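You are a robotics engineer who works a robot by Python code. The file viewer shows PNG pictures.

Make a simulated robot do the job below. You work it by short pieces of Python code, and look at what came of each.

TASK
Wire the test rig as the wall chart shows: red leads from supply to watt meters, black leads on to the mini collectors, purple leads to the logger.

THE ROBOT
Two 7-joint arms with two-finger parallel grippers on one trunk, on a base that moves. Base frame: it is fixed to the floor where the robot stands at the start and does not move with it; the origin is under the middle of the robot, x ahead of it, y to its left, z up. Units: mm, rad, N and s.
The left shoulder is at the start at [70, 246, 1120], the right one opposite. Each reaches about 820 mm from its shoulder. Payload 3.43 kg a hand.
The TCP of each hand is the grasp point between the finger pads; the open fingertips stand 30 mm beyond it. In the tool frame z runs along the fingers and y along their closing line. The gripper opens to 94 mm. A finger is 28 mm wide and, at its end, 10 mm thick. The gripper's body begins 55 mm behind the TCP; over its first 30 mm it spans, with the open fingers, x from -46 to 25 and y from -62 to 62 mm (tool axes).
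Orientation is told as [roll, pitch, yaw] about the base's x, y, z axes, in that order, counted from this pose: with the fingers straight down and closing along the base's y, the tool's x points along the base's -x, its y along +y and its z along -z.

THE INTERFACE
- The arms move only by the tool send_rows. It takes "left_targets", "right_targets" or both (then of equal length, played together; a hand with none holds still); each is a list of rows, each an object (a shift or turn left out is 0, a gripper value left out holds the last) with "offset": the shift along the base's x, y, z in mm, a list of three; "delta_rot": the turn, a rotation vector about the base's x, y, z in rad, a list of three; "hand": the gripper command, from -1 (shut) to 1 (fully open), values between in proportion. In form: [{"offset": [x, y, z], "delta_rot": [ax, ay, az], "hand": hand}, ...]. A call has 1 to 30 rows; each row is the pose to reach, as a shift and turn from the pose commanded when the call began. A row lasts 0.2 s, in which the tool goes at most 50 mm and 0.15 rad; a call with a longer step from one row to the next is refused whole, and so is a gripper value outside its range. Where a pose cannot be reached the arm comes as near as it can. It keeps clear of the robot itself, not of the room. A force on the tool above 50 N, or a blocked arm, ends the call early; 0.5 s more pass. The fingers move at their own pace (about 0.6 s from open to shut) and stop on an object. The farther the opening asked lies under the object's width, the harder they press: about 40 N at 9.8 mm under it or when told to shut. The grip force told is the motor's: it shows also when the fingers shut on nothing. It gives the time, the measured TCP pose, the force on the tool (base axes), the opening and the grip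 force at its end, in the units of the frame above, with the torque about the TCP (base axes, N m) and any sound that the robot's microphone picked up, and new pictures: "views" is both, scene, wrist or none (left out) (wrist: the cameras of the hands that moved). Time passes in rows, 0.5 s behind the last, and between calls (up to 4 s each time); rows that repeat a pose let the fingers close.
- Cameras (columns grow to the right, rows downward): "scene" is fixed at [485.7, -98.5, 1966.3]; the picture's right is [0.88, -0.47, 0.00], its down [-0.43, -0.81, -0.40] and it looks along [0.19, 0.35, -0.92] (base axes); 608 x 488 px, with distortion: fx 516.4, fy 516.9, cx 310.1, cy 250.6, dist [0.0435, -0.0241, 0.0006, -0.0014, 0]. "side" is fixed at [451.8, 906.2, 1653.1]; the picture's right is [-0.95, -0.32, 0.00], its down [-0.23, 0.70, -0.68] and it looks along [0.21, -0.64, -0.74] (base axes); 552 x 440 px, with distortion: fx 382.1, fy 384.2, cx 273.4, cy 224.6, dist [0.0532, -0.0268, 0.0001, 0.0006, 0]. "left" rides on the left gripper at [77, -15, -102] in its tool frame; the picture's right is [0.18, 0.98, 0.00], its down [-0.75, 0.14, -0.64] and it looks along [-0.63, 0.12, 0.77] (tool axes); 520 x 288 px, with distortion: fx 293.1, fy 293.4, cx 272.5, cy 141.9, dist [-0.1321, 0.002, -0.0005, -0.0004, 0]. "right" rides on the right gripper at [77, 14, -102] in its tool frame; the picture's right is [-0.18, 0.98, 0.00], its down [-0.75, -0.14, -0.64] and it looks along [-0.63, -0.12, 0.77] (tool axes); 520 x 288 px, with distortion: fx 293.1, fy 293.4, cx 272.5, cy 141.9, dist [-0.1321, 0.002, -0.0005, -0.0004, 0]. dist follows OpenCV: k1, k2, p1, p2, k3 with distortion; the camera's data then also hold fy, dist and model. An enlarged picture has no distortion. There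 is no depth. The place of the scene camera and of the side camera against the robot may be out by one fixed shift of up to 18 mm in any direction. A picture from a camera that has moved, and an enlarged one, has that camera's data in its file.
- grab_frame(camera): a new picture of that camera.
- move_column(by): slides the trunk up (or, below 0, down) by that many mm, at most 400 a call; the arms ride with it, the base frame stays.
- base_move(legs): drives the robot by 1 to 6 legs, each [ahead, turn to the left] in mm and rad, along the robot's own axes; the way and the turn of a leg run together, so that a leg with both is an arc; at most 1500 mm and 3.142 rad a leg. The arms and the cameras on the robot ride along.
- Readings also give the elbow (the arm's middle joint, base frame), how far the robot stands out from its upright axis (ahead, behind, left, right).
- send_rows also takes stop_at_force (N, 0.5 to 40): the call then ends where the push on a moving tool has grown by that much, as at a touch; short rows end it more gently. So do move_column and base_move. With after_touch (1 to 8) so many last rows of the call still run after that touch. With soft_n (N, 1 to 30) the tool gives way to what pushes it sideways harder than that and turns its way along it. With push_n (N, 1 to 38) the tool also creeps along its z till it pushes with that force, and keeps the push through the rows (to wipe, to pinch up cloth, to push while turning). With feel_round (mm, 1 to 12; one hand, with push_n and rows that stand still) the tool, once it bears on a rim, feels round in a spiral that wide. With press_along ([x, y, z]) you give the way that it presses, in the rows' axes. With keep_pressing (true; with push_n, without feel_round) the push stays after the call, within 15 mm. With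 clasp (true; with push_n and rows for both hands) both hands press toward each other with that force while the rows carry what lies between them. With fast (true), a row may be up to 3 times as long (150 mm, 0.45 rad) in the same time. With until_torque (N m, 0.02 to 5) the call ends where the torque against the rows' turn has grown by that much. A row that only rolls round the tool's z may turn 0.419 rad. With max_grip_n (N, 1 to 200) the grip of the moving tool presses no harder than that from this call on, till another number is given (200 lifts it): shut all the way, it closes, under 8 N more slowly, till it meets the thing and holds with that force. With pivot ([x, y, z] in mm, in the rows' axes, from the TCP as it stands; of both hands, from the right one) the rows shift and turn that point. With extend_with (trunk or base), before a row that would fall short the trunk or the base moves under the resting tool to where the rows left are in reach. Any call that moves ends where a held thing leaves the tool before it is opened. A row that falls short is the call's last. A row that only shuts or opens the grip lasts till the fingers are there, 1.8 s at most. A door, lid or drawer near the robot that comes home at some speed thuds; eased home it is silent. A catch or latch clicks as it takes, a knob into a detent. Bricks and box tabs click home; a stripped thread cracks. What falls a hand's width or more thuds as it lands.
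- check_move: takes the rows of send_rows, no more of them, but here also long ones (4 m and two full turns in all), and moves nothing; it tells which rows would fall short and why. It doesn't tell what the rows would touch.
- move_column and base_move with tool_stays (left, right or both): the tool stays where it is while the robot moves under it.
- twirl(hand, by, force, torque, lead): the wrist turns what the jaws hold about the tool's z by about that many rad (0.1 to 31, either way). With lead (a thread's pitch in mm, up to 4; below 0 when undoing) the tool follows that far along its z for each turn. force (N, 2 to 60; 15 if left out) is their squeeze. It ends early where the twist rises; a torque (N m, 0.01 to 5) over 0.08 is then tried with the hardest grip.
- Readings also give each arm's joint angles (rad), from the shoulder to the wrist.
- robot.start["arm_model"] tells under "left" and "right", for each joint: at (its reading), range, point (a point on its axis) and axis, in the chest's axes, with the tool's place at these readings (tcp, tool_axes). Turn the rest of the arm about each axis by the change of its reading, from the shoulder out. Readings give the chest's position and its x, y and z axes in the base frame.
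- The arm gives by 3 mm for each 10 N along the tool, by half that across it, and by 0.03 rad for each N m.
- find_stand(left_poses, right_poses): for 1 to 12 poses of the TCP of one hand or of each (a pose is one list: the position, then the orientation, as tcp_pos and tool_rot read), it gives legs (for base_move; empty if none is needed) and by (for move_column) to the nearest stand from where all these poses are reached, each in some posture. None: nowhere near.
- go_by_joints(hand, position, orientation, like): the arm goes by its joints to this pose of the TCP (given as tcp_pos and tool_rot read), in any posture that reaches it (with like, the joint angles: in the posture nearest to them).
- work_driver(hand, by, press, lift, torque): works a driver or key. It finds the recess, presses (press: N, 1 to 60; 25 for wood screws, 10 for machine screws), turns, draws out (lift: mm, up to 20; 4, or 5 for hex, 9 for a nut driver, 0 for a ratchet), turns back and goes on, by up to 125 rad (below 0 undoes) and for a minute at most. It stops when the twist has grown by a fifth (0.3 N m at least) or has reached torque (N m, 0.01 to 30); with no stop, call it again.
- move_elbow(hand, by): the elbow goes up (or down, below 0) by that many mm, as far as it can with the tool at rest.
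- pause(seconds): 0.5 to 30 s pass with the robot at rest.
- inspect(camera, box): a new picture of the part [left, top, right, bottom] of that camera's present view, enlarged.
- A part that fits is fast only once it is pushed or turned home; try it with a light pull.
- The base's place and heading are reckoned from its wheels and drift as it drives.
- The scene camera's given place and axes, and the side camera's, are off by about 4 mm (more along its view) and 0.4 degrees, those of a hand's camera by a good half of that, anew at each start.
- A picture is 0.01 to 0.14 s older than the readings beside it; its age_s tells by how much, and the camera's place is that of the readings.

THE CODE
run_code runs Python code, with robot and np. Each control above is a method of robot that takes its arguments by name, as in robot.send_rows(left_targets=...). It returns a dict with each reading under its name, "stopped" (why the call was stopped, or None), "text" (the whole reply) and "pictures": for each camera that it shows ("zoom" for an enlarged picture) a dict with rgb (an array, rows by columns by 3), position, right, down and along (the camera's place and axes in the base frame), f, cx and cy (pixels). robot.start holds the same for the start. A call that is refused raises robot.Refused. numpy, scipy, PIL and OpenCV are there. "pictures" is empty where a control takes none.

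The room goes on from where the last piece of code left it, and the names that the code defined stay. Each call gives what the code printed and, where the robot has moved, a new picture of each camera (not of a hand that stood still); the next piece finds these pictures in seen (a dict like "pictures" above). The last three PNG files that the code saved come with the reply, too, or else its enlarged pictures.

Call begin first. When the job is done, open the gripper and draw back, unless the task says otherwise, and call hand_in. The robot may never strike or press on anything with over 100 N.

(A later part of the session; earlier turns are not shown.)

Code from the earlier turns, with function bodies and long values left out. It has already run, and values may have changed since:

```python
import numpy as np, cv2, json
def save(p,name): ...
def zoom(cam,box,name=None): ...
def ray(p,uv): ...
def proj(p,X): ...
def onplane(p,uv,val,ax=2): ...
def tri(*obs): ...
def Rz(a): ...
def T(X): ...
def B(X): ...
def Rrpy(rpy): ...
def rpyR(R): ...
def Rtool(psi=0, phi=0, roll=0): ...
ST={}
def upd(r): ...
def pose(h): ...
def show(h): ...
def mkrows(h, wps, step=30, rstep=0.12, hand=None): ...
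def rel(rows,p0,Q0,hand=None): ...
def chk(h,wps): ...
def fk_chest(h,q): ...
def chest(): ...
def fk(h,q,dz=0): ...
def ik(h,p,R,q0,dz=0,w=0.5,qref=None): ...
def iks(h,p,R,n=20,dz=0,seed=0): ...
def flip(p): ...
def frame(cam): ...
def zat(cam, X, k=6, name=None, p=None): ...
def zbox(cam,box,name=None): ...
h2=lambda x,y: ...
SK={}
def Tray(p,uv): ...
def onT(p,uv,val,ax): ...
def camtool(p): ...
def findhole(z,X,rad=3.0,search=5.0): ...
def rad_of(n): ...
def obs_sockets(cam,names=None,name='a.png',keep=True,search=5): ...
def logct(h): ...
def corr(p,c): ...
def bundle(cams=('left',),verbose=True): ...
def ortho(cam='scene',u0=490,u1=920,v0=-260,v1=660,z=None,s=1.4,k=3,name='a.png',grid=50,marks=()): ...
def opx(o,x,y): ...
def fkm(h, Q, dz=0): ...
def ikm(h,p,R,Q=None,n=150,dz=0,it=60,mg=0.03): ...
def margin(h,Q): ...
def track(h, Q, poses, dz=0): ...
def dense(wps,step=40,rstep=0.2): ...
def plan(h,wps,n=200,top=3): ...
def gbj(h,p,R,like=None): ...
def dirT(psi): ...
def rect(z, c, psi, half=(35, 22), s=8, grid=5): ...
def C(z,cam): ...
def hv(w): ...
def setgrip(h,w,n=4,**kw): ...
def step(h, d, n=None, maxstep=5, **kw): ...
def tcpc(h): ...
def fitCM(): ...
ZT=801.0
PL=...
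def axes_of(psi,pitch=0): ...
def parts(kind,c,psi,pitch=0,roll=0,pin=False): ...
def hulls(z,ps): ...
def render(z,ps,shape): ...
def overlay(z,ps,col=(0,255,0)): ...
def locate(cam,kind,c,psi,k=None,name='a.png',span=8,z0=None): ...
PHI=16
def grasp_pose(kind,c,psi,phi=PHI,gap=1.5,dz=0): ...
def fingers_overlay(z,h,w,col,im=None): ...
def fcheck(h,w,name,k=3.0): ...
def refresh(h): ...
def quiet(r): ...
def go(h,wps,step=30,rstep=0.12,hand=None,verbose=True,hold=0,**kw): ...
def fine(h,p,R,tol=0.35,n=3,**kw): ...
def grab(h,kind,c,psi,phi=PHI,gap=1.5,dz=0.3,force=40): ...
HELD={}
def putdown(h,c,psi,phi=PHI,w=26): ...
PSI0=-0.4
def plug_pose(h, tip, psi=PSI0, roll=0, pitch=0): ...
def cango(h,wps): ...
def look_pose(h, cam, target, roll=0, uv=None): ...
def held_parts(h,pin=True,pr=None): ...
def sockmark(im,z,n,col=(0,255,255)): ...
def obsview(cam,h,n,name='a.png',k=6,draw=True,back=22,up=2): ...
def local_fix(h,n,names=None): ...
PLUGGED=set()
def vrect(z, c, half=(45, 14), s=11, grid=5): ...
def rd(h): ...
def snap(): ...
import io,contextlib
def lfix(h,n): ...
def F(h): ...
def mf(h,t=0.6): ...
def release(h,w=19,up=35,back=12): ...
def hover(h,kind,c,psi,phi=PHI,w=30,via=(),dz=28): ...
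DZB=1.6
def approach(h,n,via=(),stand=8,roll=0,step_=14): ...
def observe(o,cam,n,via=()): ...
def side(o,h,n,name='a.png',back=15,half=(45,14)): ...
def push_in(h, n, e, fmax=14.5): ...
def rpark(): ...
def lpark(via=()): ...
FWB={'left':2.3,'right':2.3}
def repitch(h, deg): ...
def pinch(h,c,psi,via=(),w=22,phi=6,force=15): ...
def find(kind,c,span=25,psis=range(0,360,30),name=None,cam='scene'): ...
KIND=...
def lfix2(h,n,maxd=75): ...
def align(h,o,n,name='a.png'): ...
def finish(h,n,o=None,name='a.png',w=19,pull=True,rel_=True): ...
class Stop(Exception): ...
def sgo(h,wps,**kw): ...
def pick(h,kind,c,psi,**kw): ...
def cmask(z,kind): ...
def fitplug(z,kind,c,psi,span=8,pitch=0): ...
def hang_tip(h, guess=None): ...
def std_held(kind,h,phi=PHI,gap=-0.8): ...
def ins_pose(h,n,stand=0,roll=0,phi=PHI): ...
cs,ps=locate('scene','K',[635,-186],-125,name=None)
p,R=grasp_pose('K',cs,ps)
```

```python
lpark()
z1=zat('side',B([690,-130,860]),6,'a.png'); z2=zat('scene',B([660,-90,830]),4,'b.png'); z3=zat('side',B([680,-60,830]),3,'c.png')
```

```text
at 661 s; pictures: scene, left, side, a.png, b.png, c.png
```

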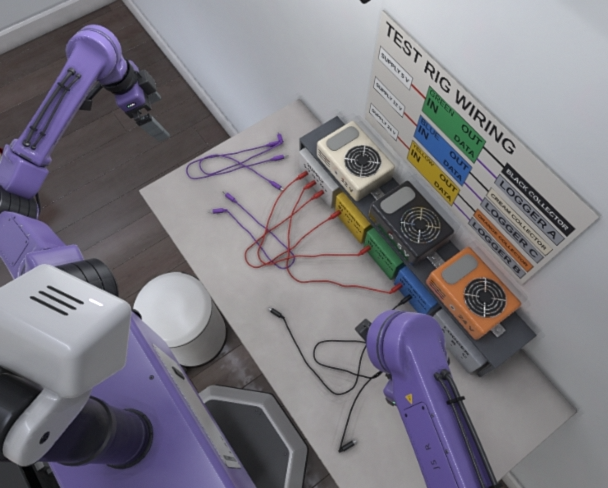

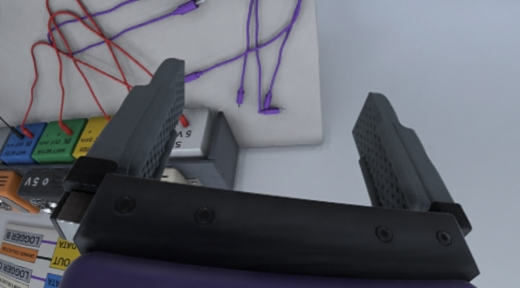

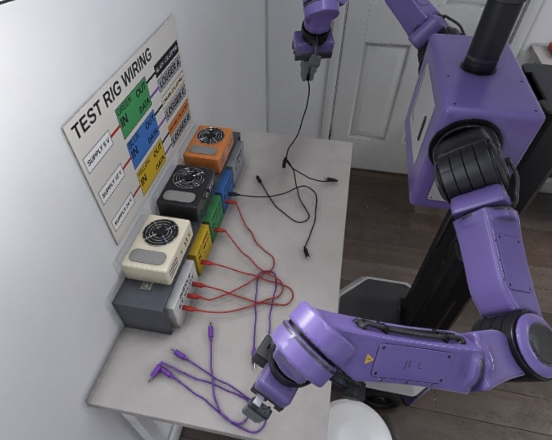

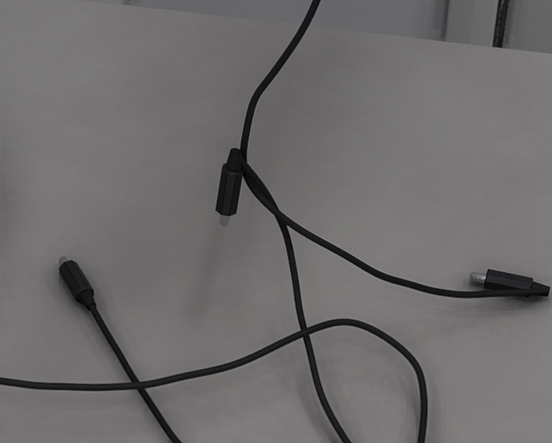

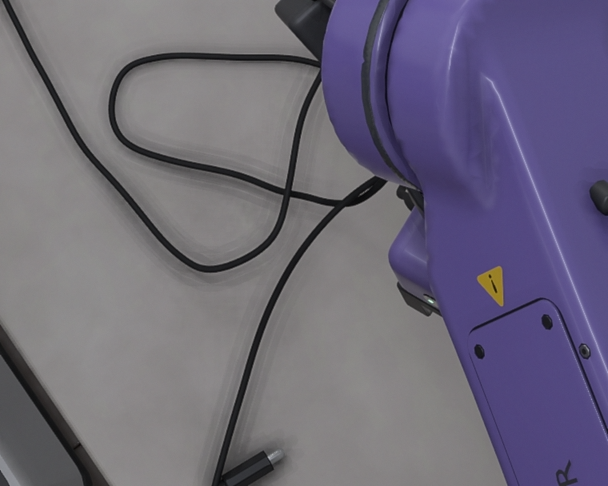

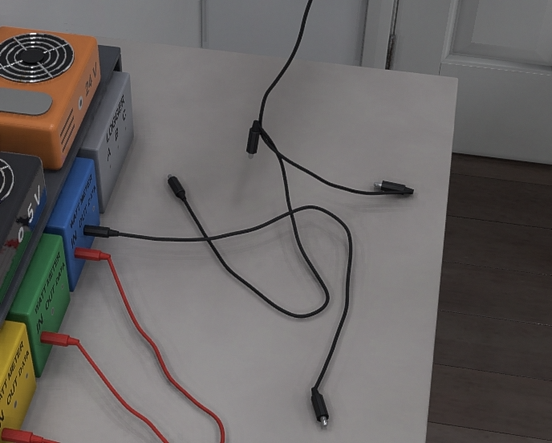

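```python
sgo('right',[(B([690,-290,1100]),Rtool(-80,20)),(B([700,-380,990]),Rtool(-85,20)),(B([710,-440,900]),Rtool(-85,20))],step=10)
z1=zat('side',B([680,-150,820]),4,'a.png'); z2=zat('scene',B([660,-110,810]),3.5,'b.png')
```

```text
right uvz [ 711.06 -442.54  900.3 ] rpy [  0.3  -19.94 -84.87] F [ 0.74 -0.51  0.3 ] M [ 0.02 -0.02 -0.01] w 9.7 gf 40.3 q [ 1.85  1.31  0.89  1.86  0.73  1.57 -1.48] stop None
at 670 s; pictures: scene, right, side, a.png, b.png
```

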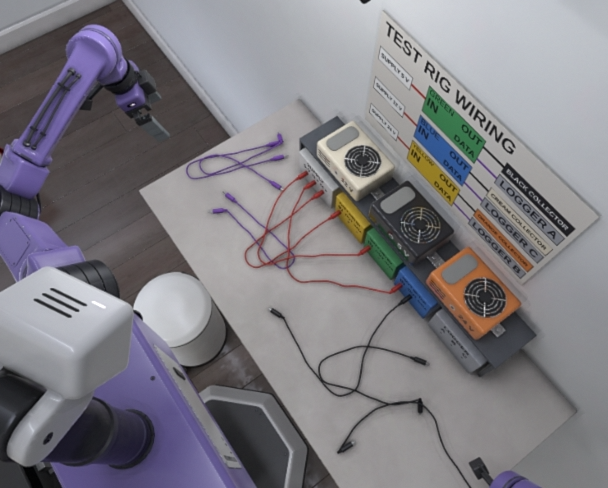

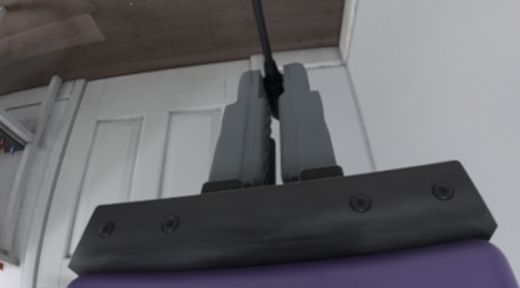

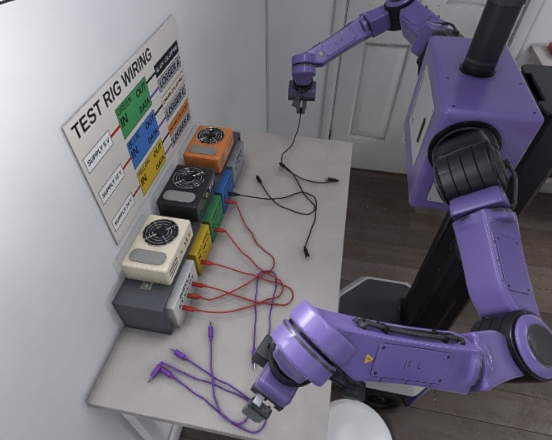

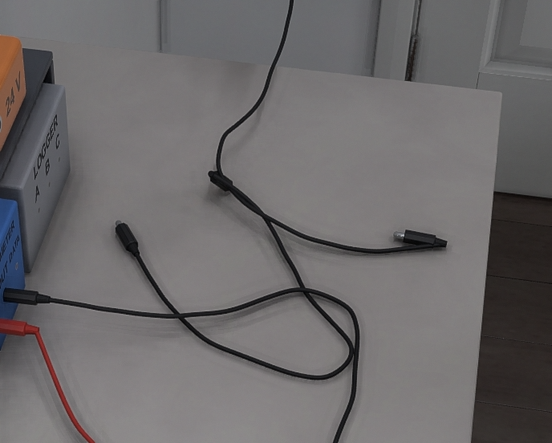

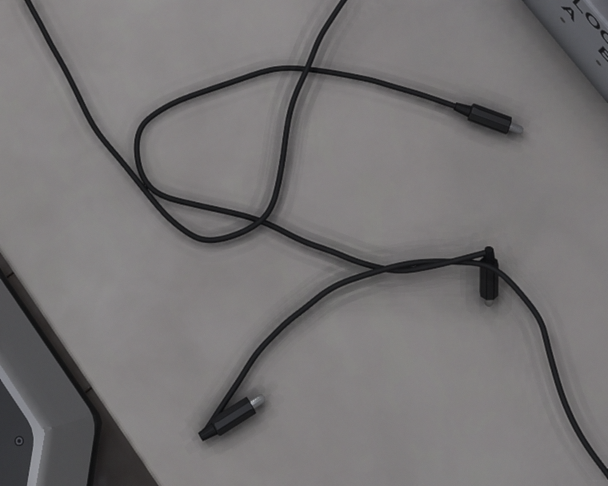

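```python
O=ortho(u0=500,u1=880,v0=-330,v1=100,s=1.8,k=4,name='b.png')
```

```text
at 670 s; pictures: b.png
```

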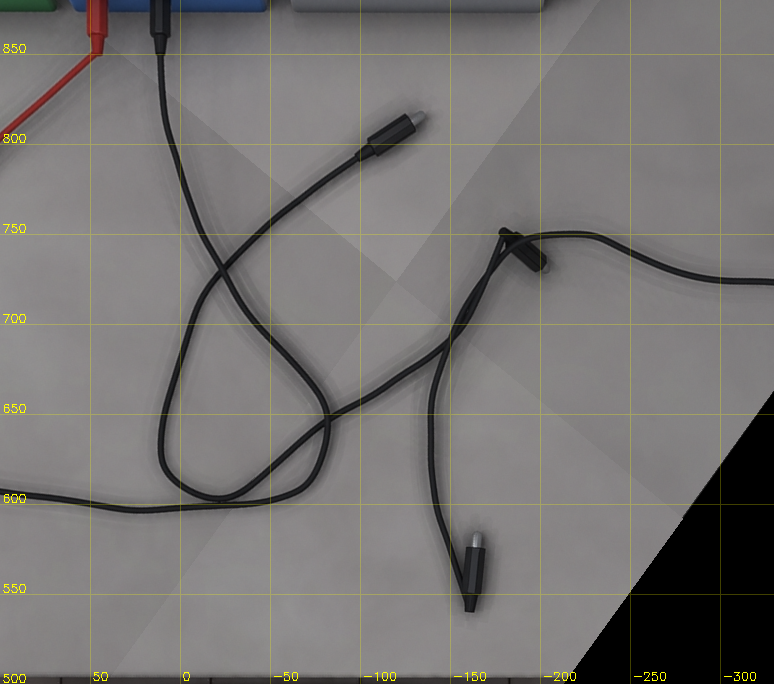

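```python
for phi in (16,30,40):
    s,co=np.sin(np.radians(phi)),np.cos(np.radians(phi)); p=B(np.array([660,-105,ZT-0.8+14*s+30*co])); R=Rtool(-62,phi)
    print(phi,cango('left',[(B([720,400,1030]),Rtool(-40,16)),(B([700,100,980]),Rtool(-60,phi)),(p+[0,0,60],R),(p,R)]))
```

```text
16 True
30 True
40 True
at 670 s; pictures: scene, side
```

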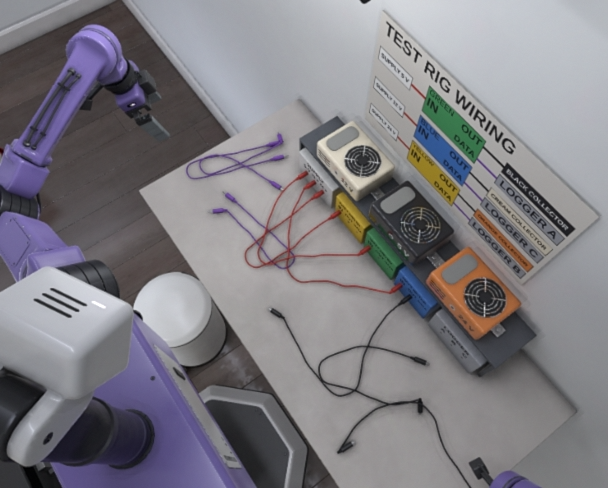

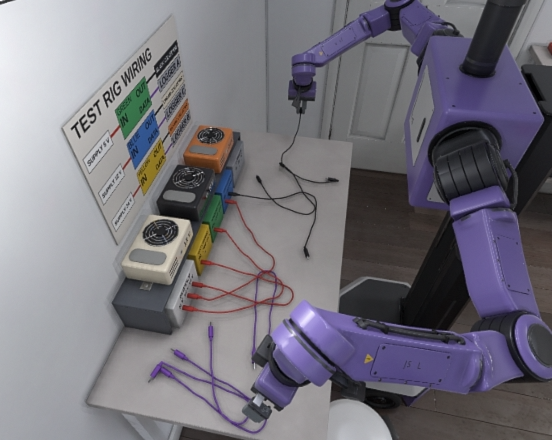

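```python
if not pinch('left',[661,-104],-62,via=[(B([720,400,1030]),Rtool(-40,16)),(B([700,100,980]),Rtool(-60,16))],w=18,phi=16,force=15): raise Stop('pinch')
go('right',[(B([715,-460,1000]),Rtool(-85,22)),(B([720,-450,1090]),Rtool(-85,25))],step=8,stop_at_force=4)
z1=zat('side',B([680,-150,820]),4,'a.png'); z2=zat('scene',B([690,-190,810]),4,'b.png')
```

```text
touch -0.28
left uvz [ 661.31 -107.37  833.89] rpy [  0.31 -15.75 -62.44] F [-0.11 -0.09  0.2 ] M [ 0.02 -0.02  0.01] w 3.1 gf 17.4 q [ 1.74 -0.16  0.84  1.58 -1.4  -0.7   0.86] stop None
right uvz [ 718.53 -449.32 1087.66] rpy [  0.   -25.05 -85.19] F [-0.62 -0.12 -0.5 ] M [0.02 0.01 0.03] w 9.7 gf 40.0 q [ 2.28  1.34  0.94  1.91  0.56  2.2  -1.95] stop None
at 691 s; pictures: scene, right, left, side, a.png, b.png
```

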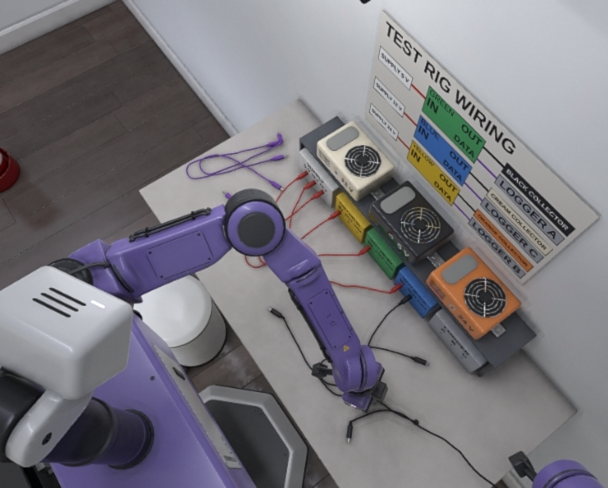

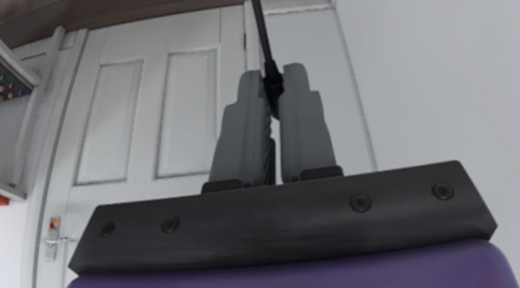

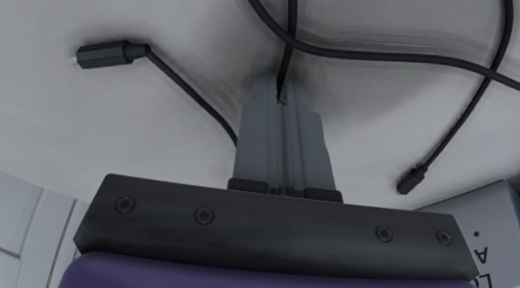

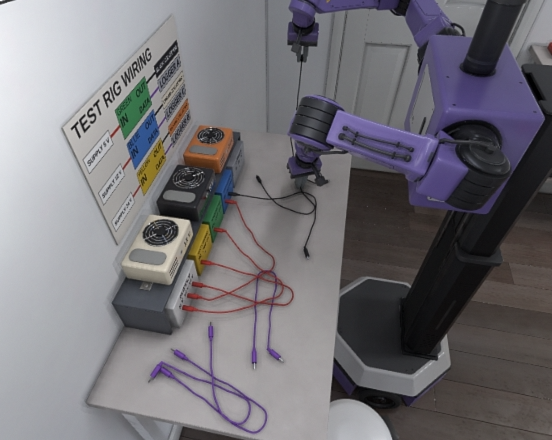

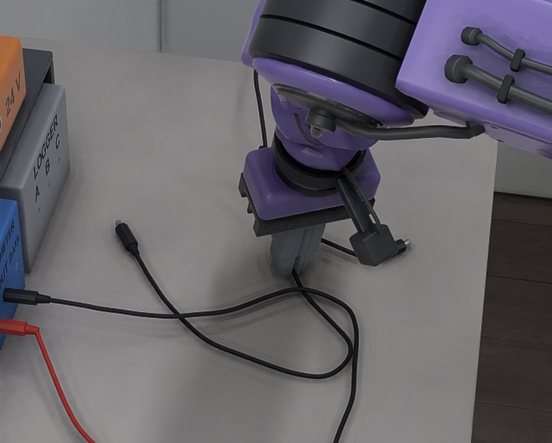

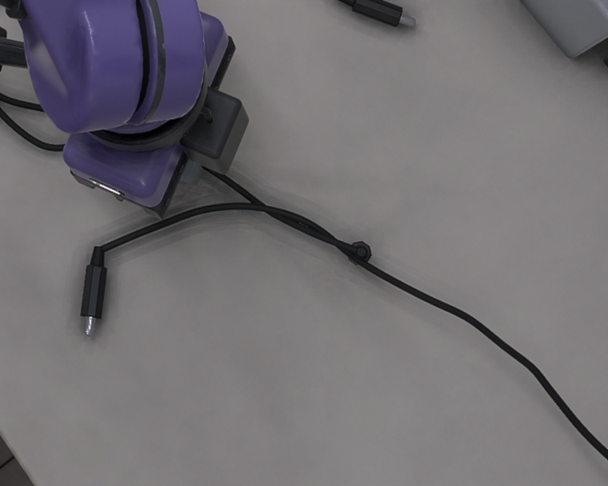

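```python
sgo('right',[(B([720,-560,1100]),Rtool(-85,25)),(B([720,-610,1100]),Rtool(-85,25))],step=8,stop_at_force=4)
z2=zat('scene',B([690,-210,810]),4,'b.png')
```

```text
right uvz [ 720.99 -609.96 1100.47] rpy [  0.05 -25.   -84.8 ] F [-0.76  0.31 -0.9 ] M [-0.04  0.03  0.01] w 9.7 gf 40.1 q [ 2.36  1.46  0.9   1.54  0.53  2.03 -2.33] stop None
at 698 s; pictures: scene, right, side, b.png
```

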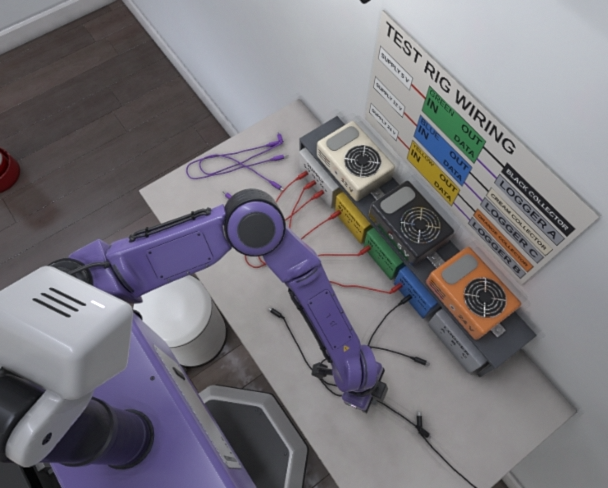

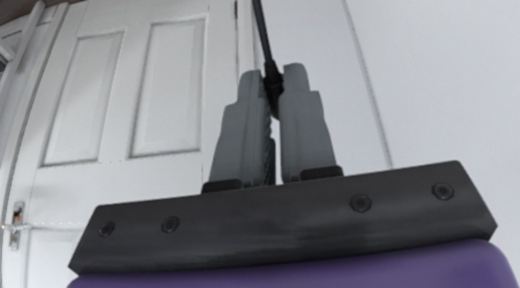

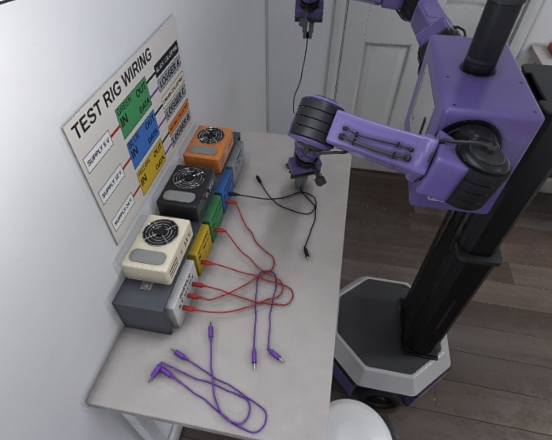

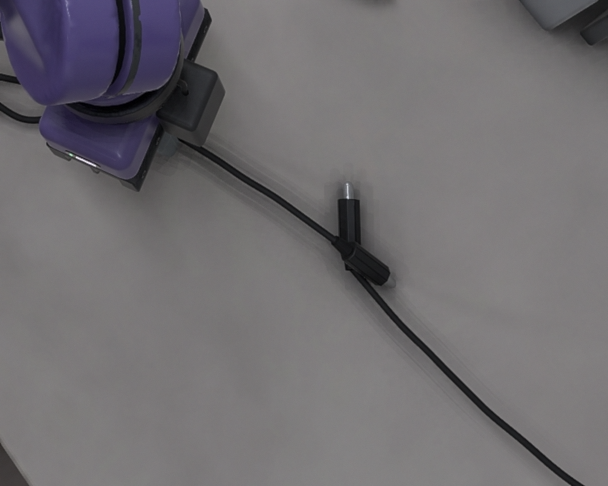

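```python
sgo('right',[(B([715,-650,1100]),Rtool(-85,25))],step=6,stop_at_force=4,verbose=False)
z2=zat('scene',B([690,-220,810]),5,'a.png')
sgo('right',[(B([705,-520,1240]),Rtool(-85,35)),(B([700,-380,1330]),Rtool(-70,45)),(B([700,-300,1390]),Rtool(-60,50))],step=10)
setgrip('left',20,3); step('left',[0,0,40],n=4)
sgo('left',[(B([700,100,980]),Rtool(-60,16)),(B([720,400,1030]),Rtool(-40,16))],verbose=False); lpark()
O=ortho(u0=500,u1=880,v0=-300,v1=200,s=1.5,k=3,name='b.png')
```

```text
right uvz [ 700.04 -300.18 1390.53] rpy [ -0.27 -50.22 -59.81] F [-0.09  0.11 -0.3 ] M [ 0.    0.   -0.03] w 9.7 gf 40.0 q [ 2.83  0.76  1.02  1.82  0.46  2.66 -2.61] stop None
at 722 s; pictures: scene, right, left, side, a.png, b.png
```

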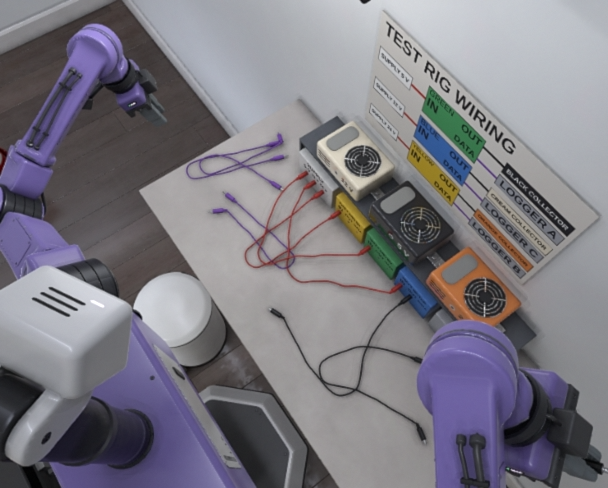

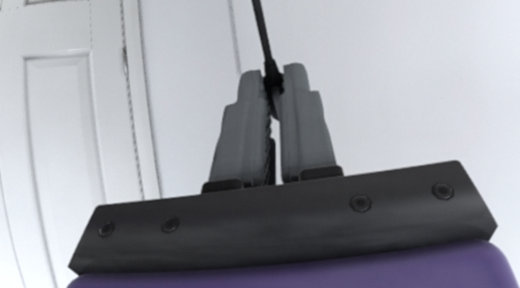

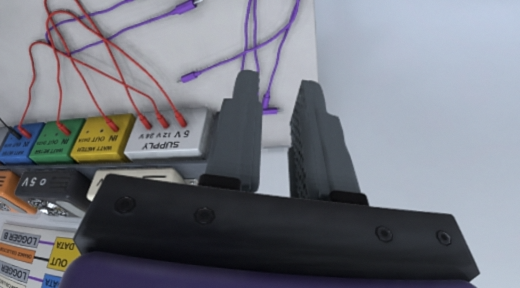

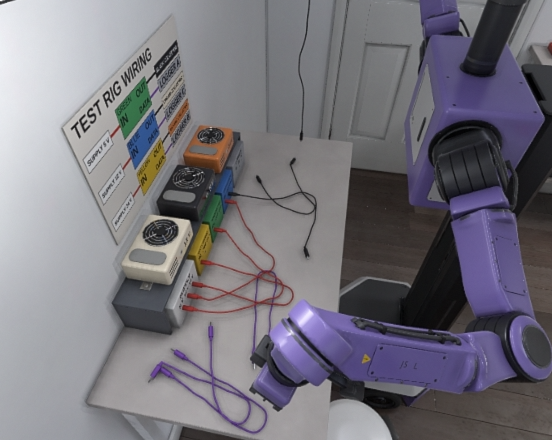

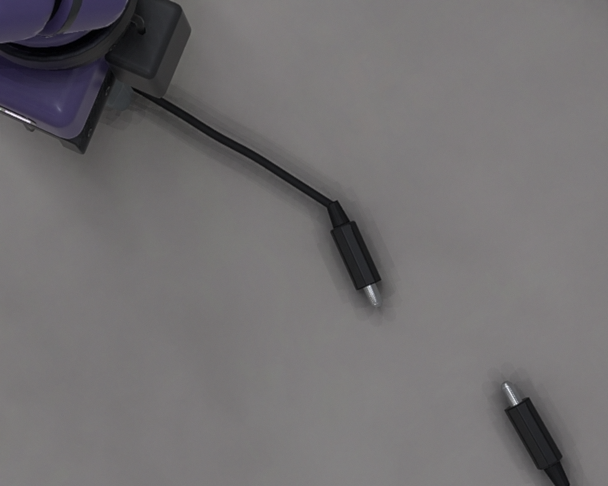

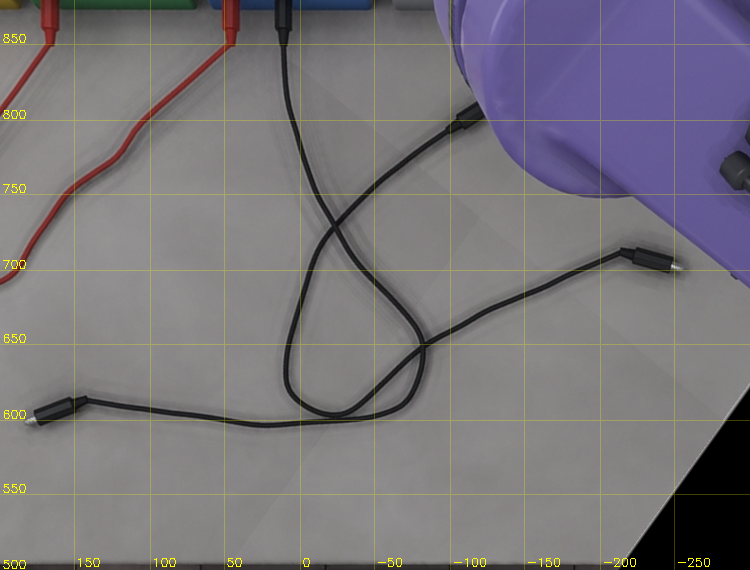

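```python
pin_,Rin=plug_pose('right',SK['GO']+[-60,0,25],roll=18)
cands=[]
for ps_,ph_ in((-60,35),(-40,30),(-90,30),(-30,45),(-120,25)):
    wp=[(B([600,-200,1360]),Rtool(ps_,ph_)),(B([600,-150,1325]),Rtool(ps_,ph_)),(B([690,-60,1290]),Rtool(ps_,ph_)),(B([730,0,1150]),Rtool(-40,20,8)),(B([740,60,1000]),Rtool(-15,16,14)),(pin_,Rin),ins_pose('right','GO',-8,18)]
    refresh('right'); sc,Qe=track('right',np.array([ST['right_joint angles']]),dense([pose('right')]+wp))
    p0,Q0=pose('right'); t=robot.check_move(right_targets=rel(mkrows('right',wp,70,0.3),p0,Q0))['text']; print(ps_,ph_,sc,Qe,t[:150]); cands.append(wp)
```

```text
-60 35 [0.] [[ 1.12 -0.02  1.76  0.95  0.69  1.24 -2.46]] every row is in reach
-40 30 [0.1] [[ 1.13 -0.02  1.75  0.95  0.7   1.23 -2.45]] every row is in reach
-90 30 [-1.] [[ 1.25 -0.01  1.53  0.95  0.94  1.11 -2.36]] right hand would fall short: row 3 (row 3: joint 1, 6 at its end (1 is at the shoulder); short by 45.0 mm and 0.192 rad; another posture of the arm re
-30 45 [0.13] [[ 1.16 -0.02  1.7   0.95  0.75  1.21 -2.43]] every row is in reach
-120 25 [-1.] [[ 1.36 -0.03  1.33  0.95  1.16  1.   -2.29]] right hand would fall short: row 3, 4, 5 (row 3: joint 1, 6 at its end (1 is at the shoulder); short by 37.0 mm and 0.279 rad; another posture of the
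at 722 s; pictures: scene, side
```

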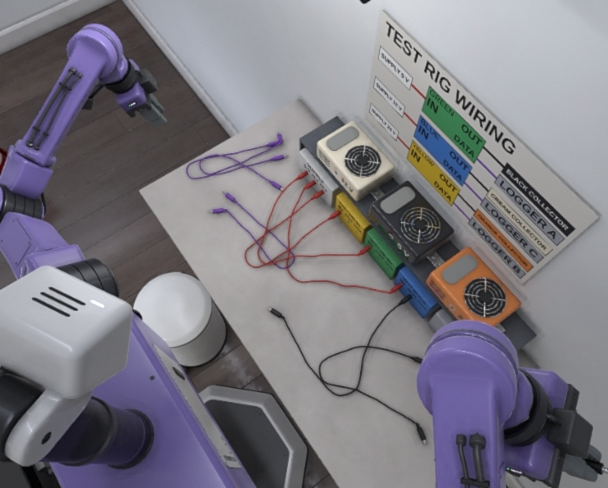

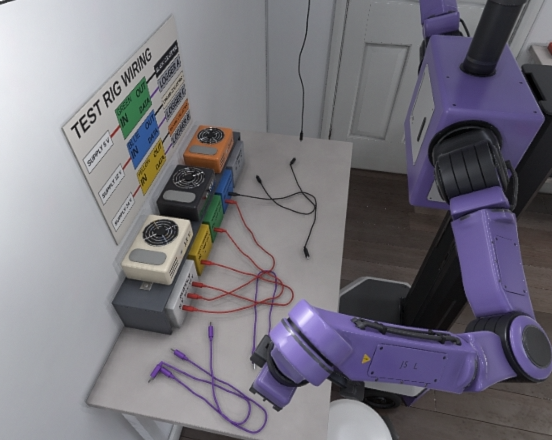

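```python
sgo('right',[(B([600,-225,1355]),Rtool(-30,45))],step=10,verbose=False); upd(robot.pause(seconds=3))
sgo('right',[(B([610,-200,1320]),Rtool(-30,45)),(B([645,-140,1300]),Rtool(-30,45)),(B([690,-60,1265]),Rtool(-30,42))],step=7,verbose=False)
sgo('right',[(B([730,0,1150]),Rtool(-30,22,8)),(B([740,60,1000]),Rtool(-15,16,14)),(pin_,Rin)],step=12)
approach('right','GO',stand=14,roll=18)
observe('left',[735,450,930],'GO',via=[(B([700,450,1020]),Rtool(-60,35))])
e=align('right','left','GO'); print(lfix2('right','GO',90))
```

```text
right uvz [781.53 115.51 891.2 ] rpy [ 18.77 -15.23  -5.44] F [-0.25 -0.37 -1.4 ] M [-0.   -0.03 -0.01] w 9.7 gf 39.7 q [ 1.23  0.15  1.57  1.41  0.69  1.28 -2.12] stop None
right uvz [812.08 112.23 867.34] rpy [ 18.9  -15.11  -5.66] F [-1.47  0.31 -0.3 ] M [0.01 0.04 0.02] w 9.7 gf 40.4 q [ 1.18  0.09  1.59  1.22  0.72  1.22 -2.23] stop None
left uvz [778.91 331.61 905.2 ] rpy [ -1.82 -42.14 -74.5 ] F [-0.83 -0.19  0.6 ] M [-0.03 -0.01  0.03] w 93.9 gf 0.1 q [ 1.95  1.08  0.58  1.54 -0.12 -0.92 -1.44] stop None
['YO [0.45 1.13]', 'YD [0.97 1.19]']
to go [12.09 -0.6   1.49]
   GI [0.   1.73 0.55] -0.6 0.95
   BI [0.   3.25 1.06] -0.4 0.96
[0.   2.49 0.81]
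at 753 s; pictures: scene, right, left, side, a.png
```

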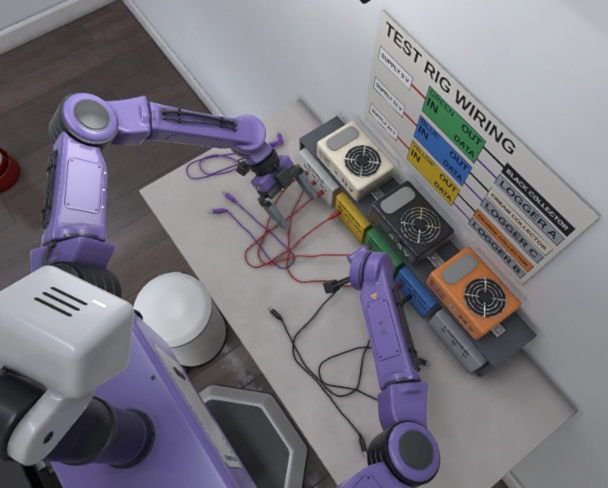

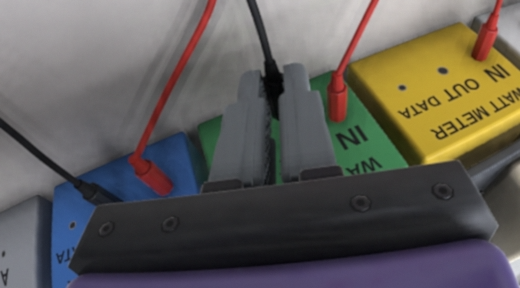

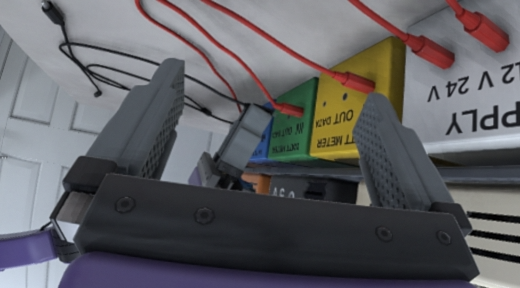

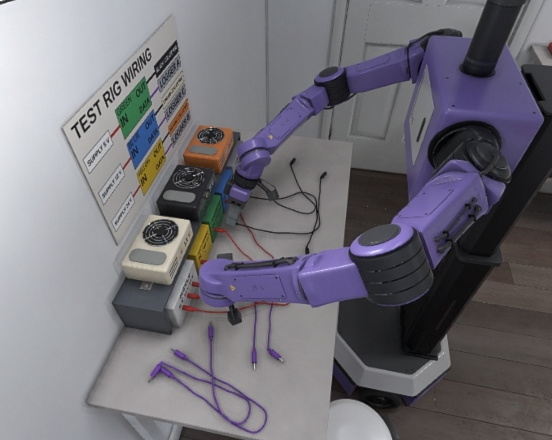

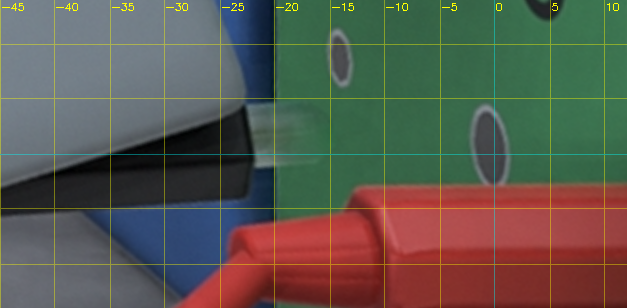

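```python
def shift_held(h,up=0,fwd=0):
    H=HELD[h]; a=H['ax']; upv=np.array([-a[2],0,a[0]]); H['c']=H['c']+upv*up+a*fwd
def lfit(h,n):
    # offset at socket n from free sockets and seated plugs near it, fitted as a line in v
    obs=[]
    with contextlib.redirect_stdout(io.StringIO()):
        near=[m for m in SK if np.linalg.norm(SK[m]-SK[n])<130 and abs(SK[m][2]-SK[n][2])<20 and m not in PLUGGED]
        for m,(z,uv) in obs_sockets(h,near,name=None,keep=False,search=4).items(): obs.append((m,onT(C(z,h),uv,SK[m][0],0)-SK[m],1.0))
    for m in PLUGGED:
        if np.linalg.norm(SK[m]-SK[n])<90 and KIND[m]!='K':
            c=SK[m]+[-12.7,0,0]; z=C(zat(h,B(c),3.5),h); c2,p2,q,im=fitplug(z,KIND[m],c,PSI0,2)
            if q>0.9 and abs(p2)<3:
                o=T(z['position']); dd=c2+dirT(p2)*12.5-o; obs.append((m,o+dd*(SK[m][0]-o[0])/dd[0]-SK[m],0.6))
    print([(m,np.round(d[1:],1).tolist()) for m,d,w in obs])
    if not obs: return None
    x=np.array([SK[m][1]-SK[n][1] for m,d,w in obs])/100; w=np.array([w for m,d,w in obs])/(0.5+np.abs(x)); Y=np.array([d for m,d,w in obs])
    A=np.r_[np.c_[w,w*x],[[0,0.35]]]; return np.linalg.lstsq(A,np.r_[Y*w[:,None],np.zeros((1,3))],rcond=None)[0][0]
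def align(h,o,n,name='a.png'):
    d=lfit(h,n); e=SK[n]+(0 if d is None else d)-rd(h); print('to go',e); side(o,h,n,name); return e
shift_held('right',up=2.6,fwd=-1.2); repitch('right',-4); step('right',[4,1.2,-0.8],n=2)
e=align('right','left','GO')
```

```text
[('YO', [2.6, 0.5]), ('YD', [2.9, 0.7]), ('GI', [3.4, 0.1]), ('BI', [4.5, 0.8])]
to go [10.55  0.13 -1.46]
at 755 s; pictures: scene, right, side, a.png
```

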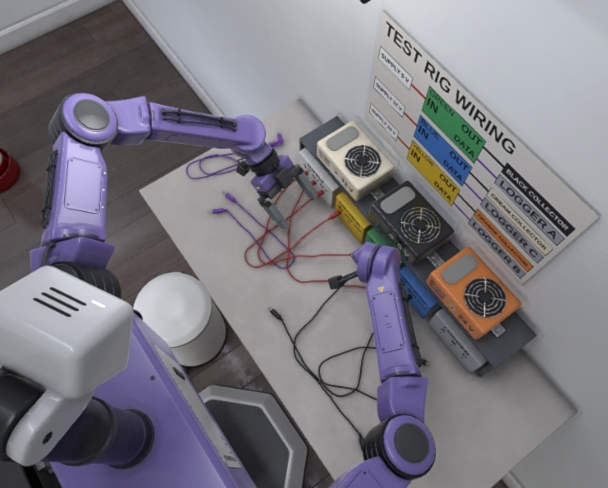

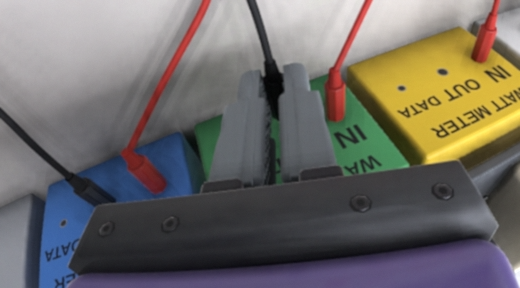

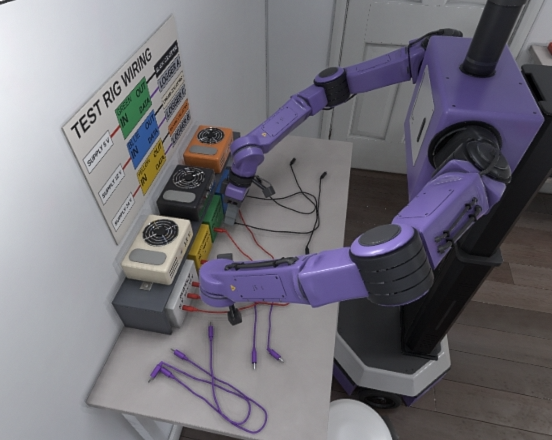

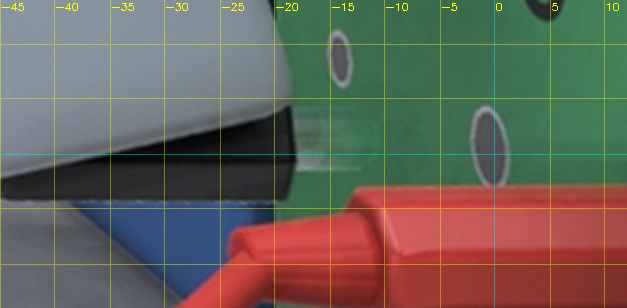

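```python
if push_in('right','GO',np.array([10.0,0.2,-0.8])): 
    finish('right','GO','left')
    sgo('left',[(B([750,380,990]),Rtool(-60,35)),(B([700,480,1040]),Rtool(-30,20))],verbose=False)
    sgo('right',[(B([770,90,960]),Rtool(0,16,10)),(B([720,-150,1040]),Rtool(-40,16)),(B([680,-380,1040]),Rtool(-60,16))],verbose=False)
    O=ortho(v0=-300,v1=230,s=1.6,k=3,name='b.png')
```

```text
s -1.0 depth~-1.0 F [0.04 0.3  0.  ] 
  s 1.0 depth~-0.1 F [-1.98 -3.36 -1.9 ] 
  s 3.0 depth~1.2 F [-3.32 -1.36  0.2 ] 
  s 5.5 depth~3.2 F [-4.32 -1.32 -1.  ] 
  s 8.0 depth~3.7 F [-8.02 -0.3  -0.2 ] 
  s 10.5 depth~4.9 F [-10.36  -1.89  -0.1 ] 
  s 13.0 depth~8.4 F [-8.46  0.17 -0.2 ] ['heard: snap']
  s 15.5 depth~9.7 F [-10.72  -2.35  -0.1 ] 
  s 18.0 depth~10.1 F [-14.56  -0.91   1.1 ] 
snap [9.14 1.38 0.16]
pull [ 2.31  3.52 -0.2 ]
press [-9.18  0.77 -1.  ]
rest [-4.46  2.03  0.3 ]
[] 19.0 [-0.11 -0.09  0.  ]
after [ 0.07 -0.21  0.4 ]
at 786 s; pictures: scene, right, left, side, a.png, b.png
```

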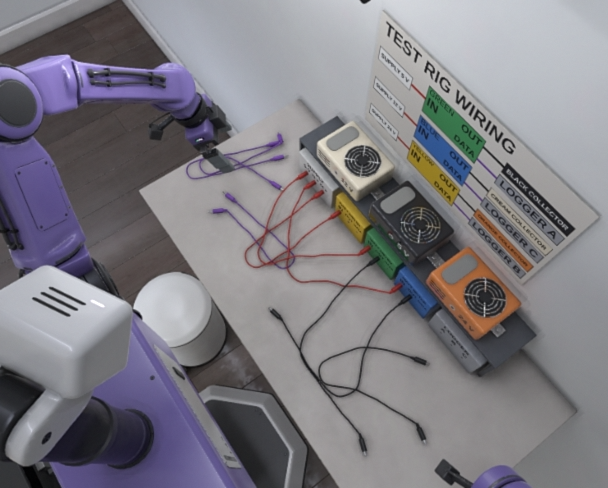

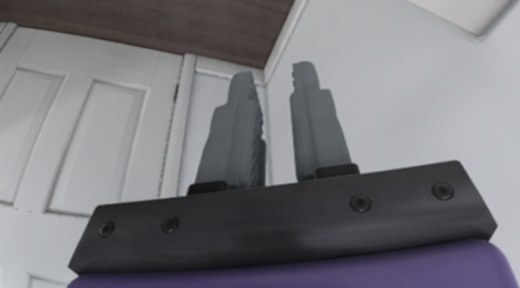

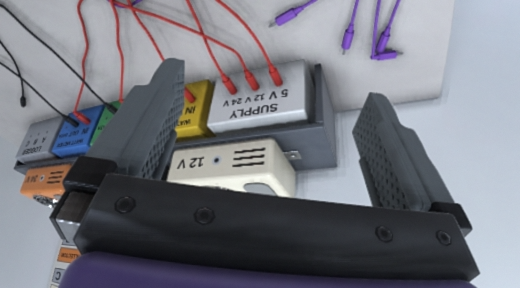

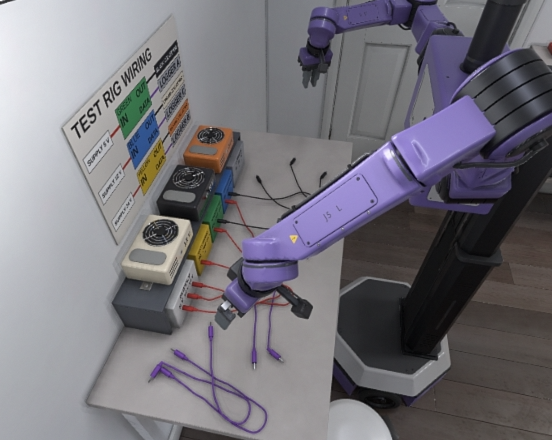

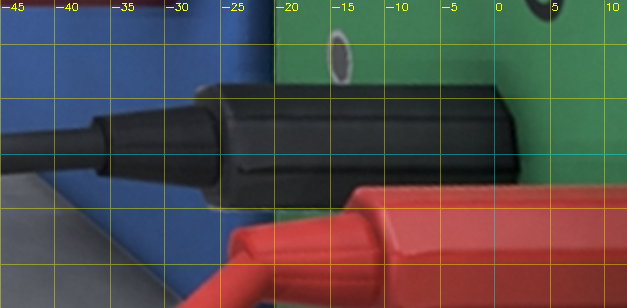

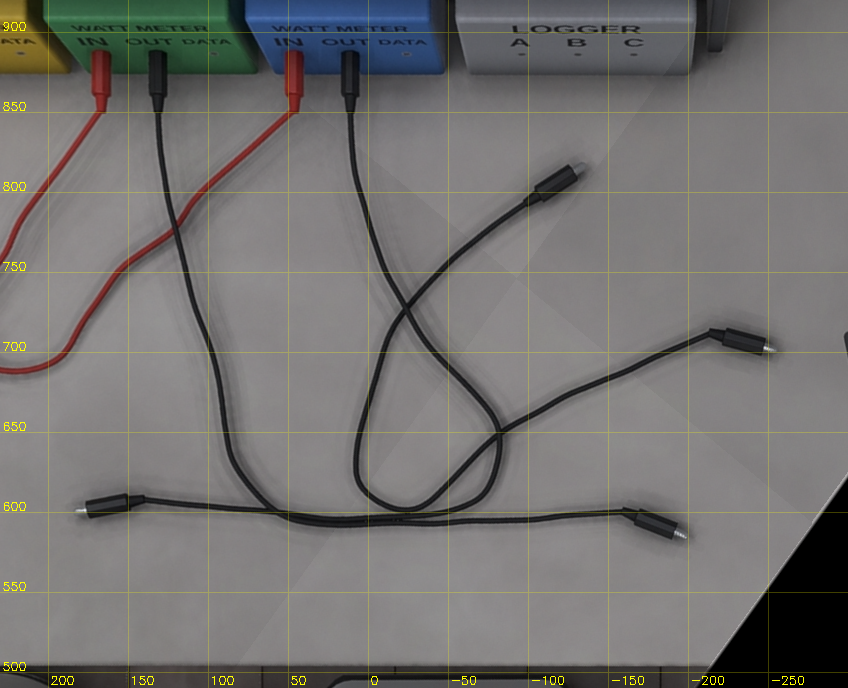

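```python
def lhome(): gbj('left',B([730,400,1060]),Rtool(0,16),like=[1.7,1.45,1.45,2.05,-1.15,-1.7,1.1])
lhome(); CO_={n:[] for n in('CC','CK','CO')}
for (pp,ps_,ph_) in [([790,345,1000],-8,35),([790,250,1000],22,35),([790,220,1000],-28,35),([790,110,1000],0,35),([790,40,1000],25,32),([780,20,1000],-30,35)]:
    sgo('left',[(B(pp),Rtool(ps_,ph_))],verbose=False)
    for n,(z,uv) in obs_sockets('left',['CC','CK','CO'],keep=False,name=None,search=6).items(): CO_[n].append((C(z,'left'),uv))
for n in CO_:
    if len(CO_[n])>1: X,e=tri(*CO_[n]); print(n,T(X),e,SK[n])
sgo('left',[(B([730,300,1050]),Rtool(0,20))],verbose=False)
```

```text
left uvz [ 729.2  401.  1059.5] rpy [ -0.11 -15.87   0.11] F [-1.    0.04  0.3 ] M [-0.   -0.01  0.  ] w 93.9 gf 0.0 q [ 2.06  1.51  1.18  2.05 -1.13 -1.68  1.06] stop None
CC ok [5.89 6.49] 0.035 1.22
CK ok [5.38 6.98] 0.045 0.52
CC ok [5.01 6.41] 0.029 0.89
CK BAD [5.77 8.63] 0.036 1.49
CC ok [5.8  7.53] 0.037 3.8
CK ok [5.23 6.42] 0.032 2.48
CO ok [4.23 6.52] 0.062 2.38
CC ok [5.14 6.66] 0.042 3.59
CK ok [5.89 6.53] 0.031 2.88
CO ok [5.73 7.47] 0.036 4.03
CC BAD [3.77 9.59] 0.679 5.25
CK ok [4.84 6.49] 0.031 0.72
CO BAD [5.72 8.83] 0.04 2.22
CK ok [5.81 7.62] 0.038 6.49
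CO ok [5.22 6.41] 0.026 4.36
CC [896.44 321.85 936.58] [0.73, 0.08, 0.42, 0.77] [895.2  324.07 938.96]
CK [894.31 121.2  936.84] [0.84, 0.56, 0.91, 0.43, 0.55] [895.2  126.11 938.4 ]
CO [891.45 -78.21 937.71] [1.01, 0.78, 0.24] [893.84 -74.85 936.2 ]
at 803 s; pictures: scene, left, side, 1598_zoom.png, 1605_zoom.png, 1606_zoom.png
```

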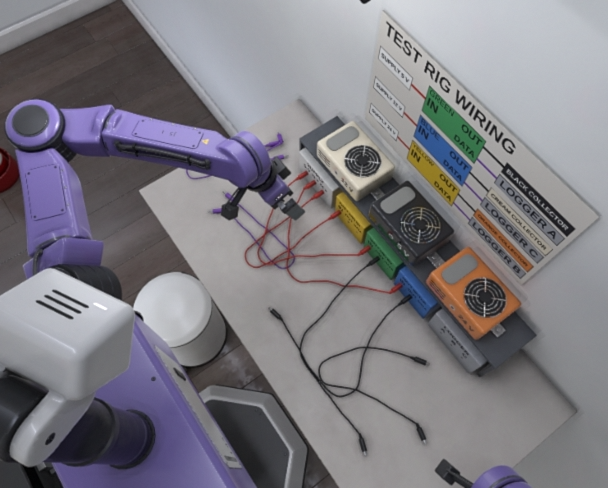

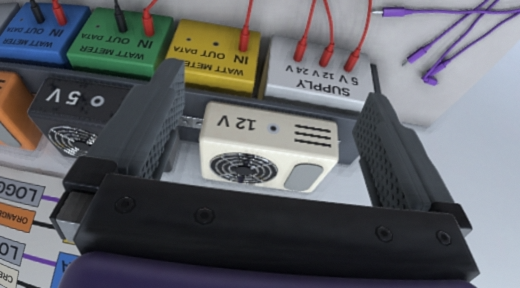

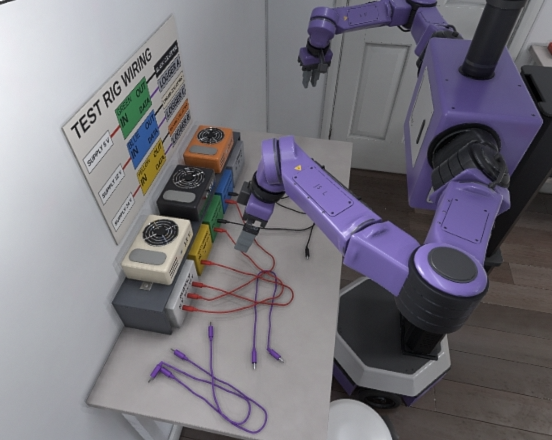

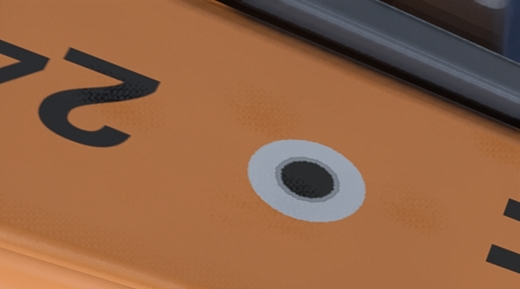

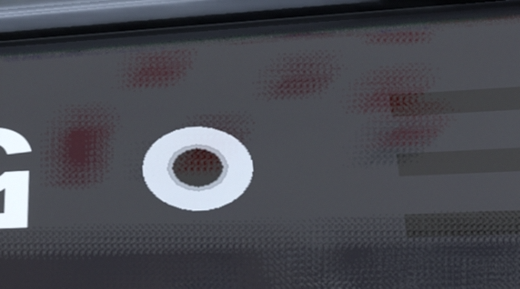

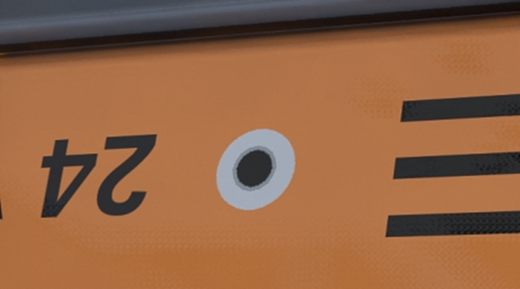

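```python
SK['CC']=np.array([896.4,321.9,936.6]); SK['CK']=np.array([894.3,122.0,936.8]); SK['CO']=np.array([892.5,-77,937.0])
lpark()
cs,ps=find('K',[593,-180],psis=range(-140,-80,15),span=12)
hover('right','K',cs,ps,via=[(B([630,-250,1000]),Rtool(-100,16))],w=28)
pick('right','K',cs,ps,gap=-0.8,name='b.png'); step('right',[0,0,20],n=4)
wp=[(B([610,-150,930]),Rtool(-100,16)),(B([660,-20,1080]),Rtool(-60,16,5)),(B([710,110,1080]),Rtool(-20,16,15)),(B([740,150,1010]),Rtool(0,16,20))]
sgo('right',wp,step=12)
zat('side',B([720,60,850]),2.5,'a.png')
```

```text
found [ 592.36 -180.39  806.5 ] -111.4 0.987
right uvz [ 598.7  -171.44  862.08] rpy [  -0.05  -16.05 -111.3 ] F [ 1.09 -0.15 -0.7 ] M [0.01 0.02 0.01] w 27.7 gf 0.1 q [ 1.28  0.85  1.35  2.17  0.57  1.96 -0.46] stop None
right plug [ 594.39 -176.42  806.5 ] -112.9 fill 0.989
touch -1.25
right uvz [ 595.81 -167.42  833.13] rpy [  -0.    -16.03 -112.75] F [ 0.17 -0.23 -0.5 ] M [0.02 0.03 0.01] w 10.0 gf 39.8 q [ 1.23  0.82  1.33  2.11  0.55  1.9  -0.41] stop None
right uvz [ 740.44  150.86 1008.37] rpy [ 20.49 -15.05  -5.81] F [ 0.17 -0.23  0.  ] M [ 0.01 -0.04  0.05] w 9.9 gf 40.0 q [ 1.54  0.12  1.54  1.58  0.88  1.4  -1.97] stop None
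at 825 s; pictures: scene, right, left, side, b.png, a.png
```

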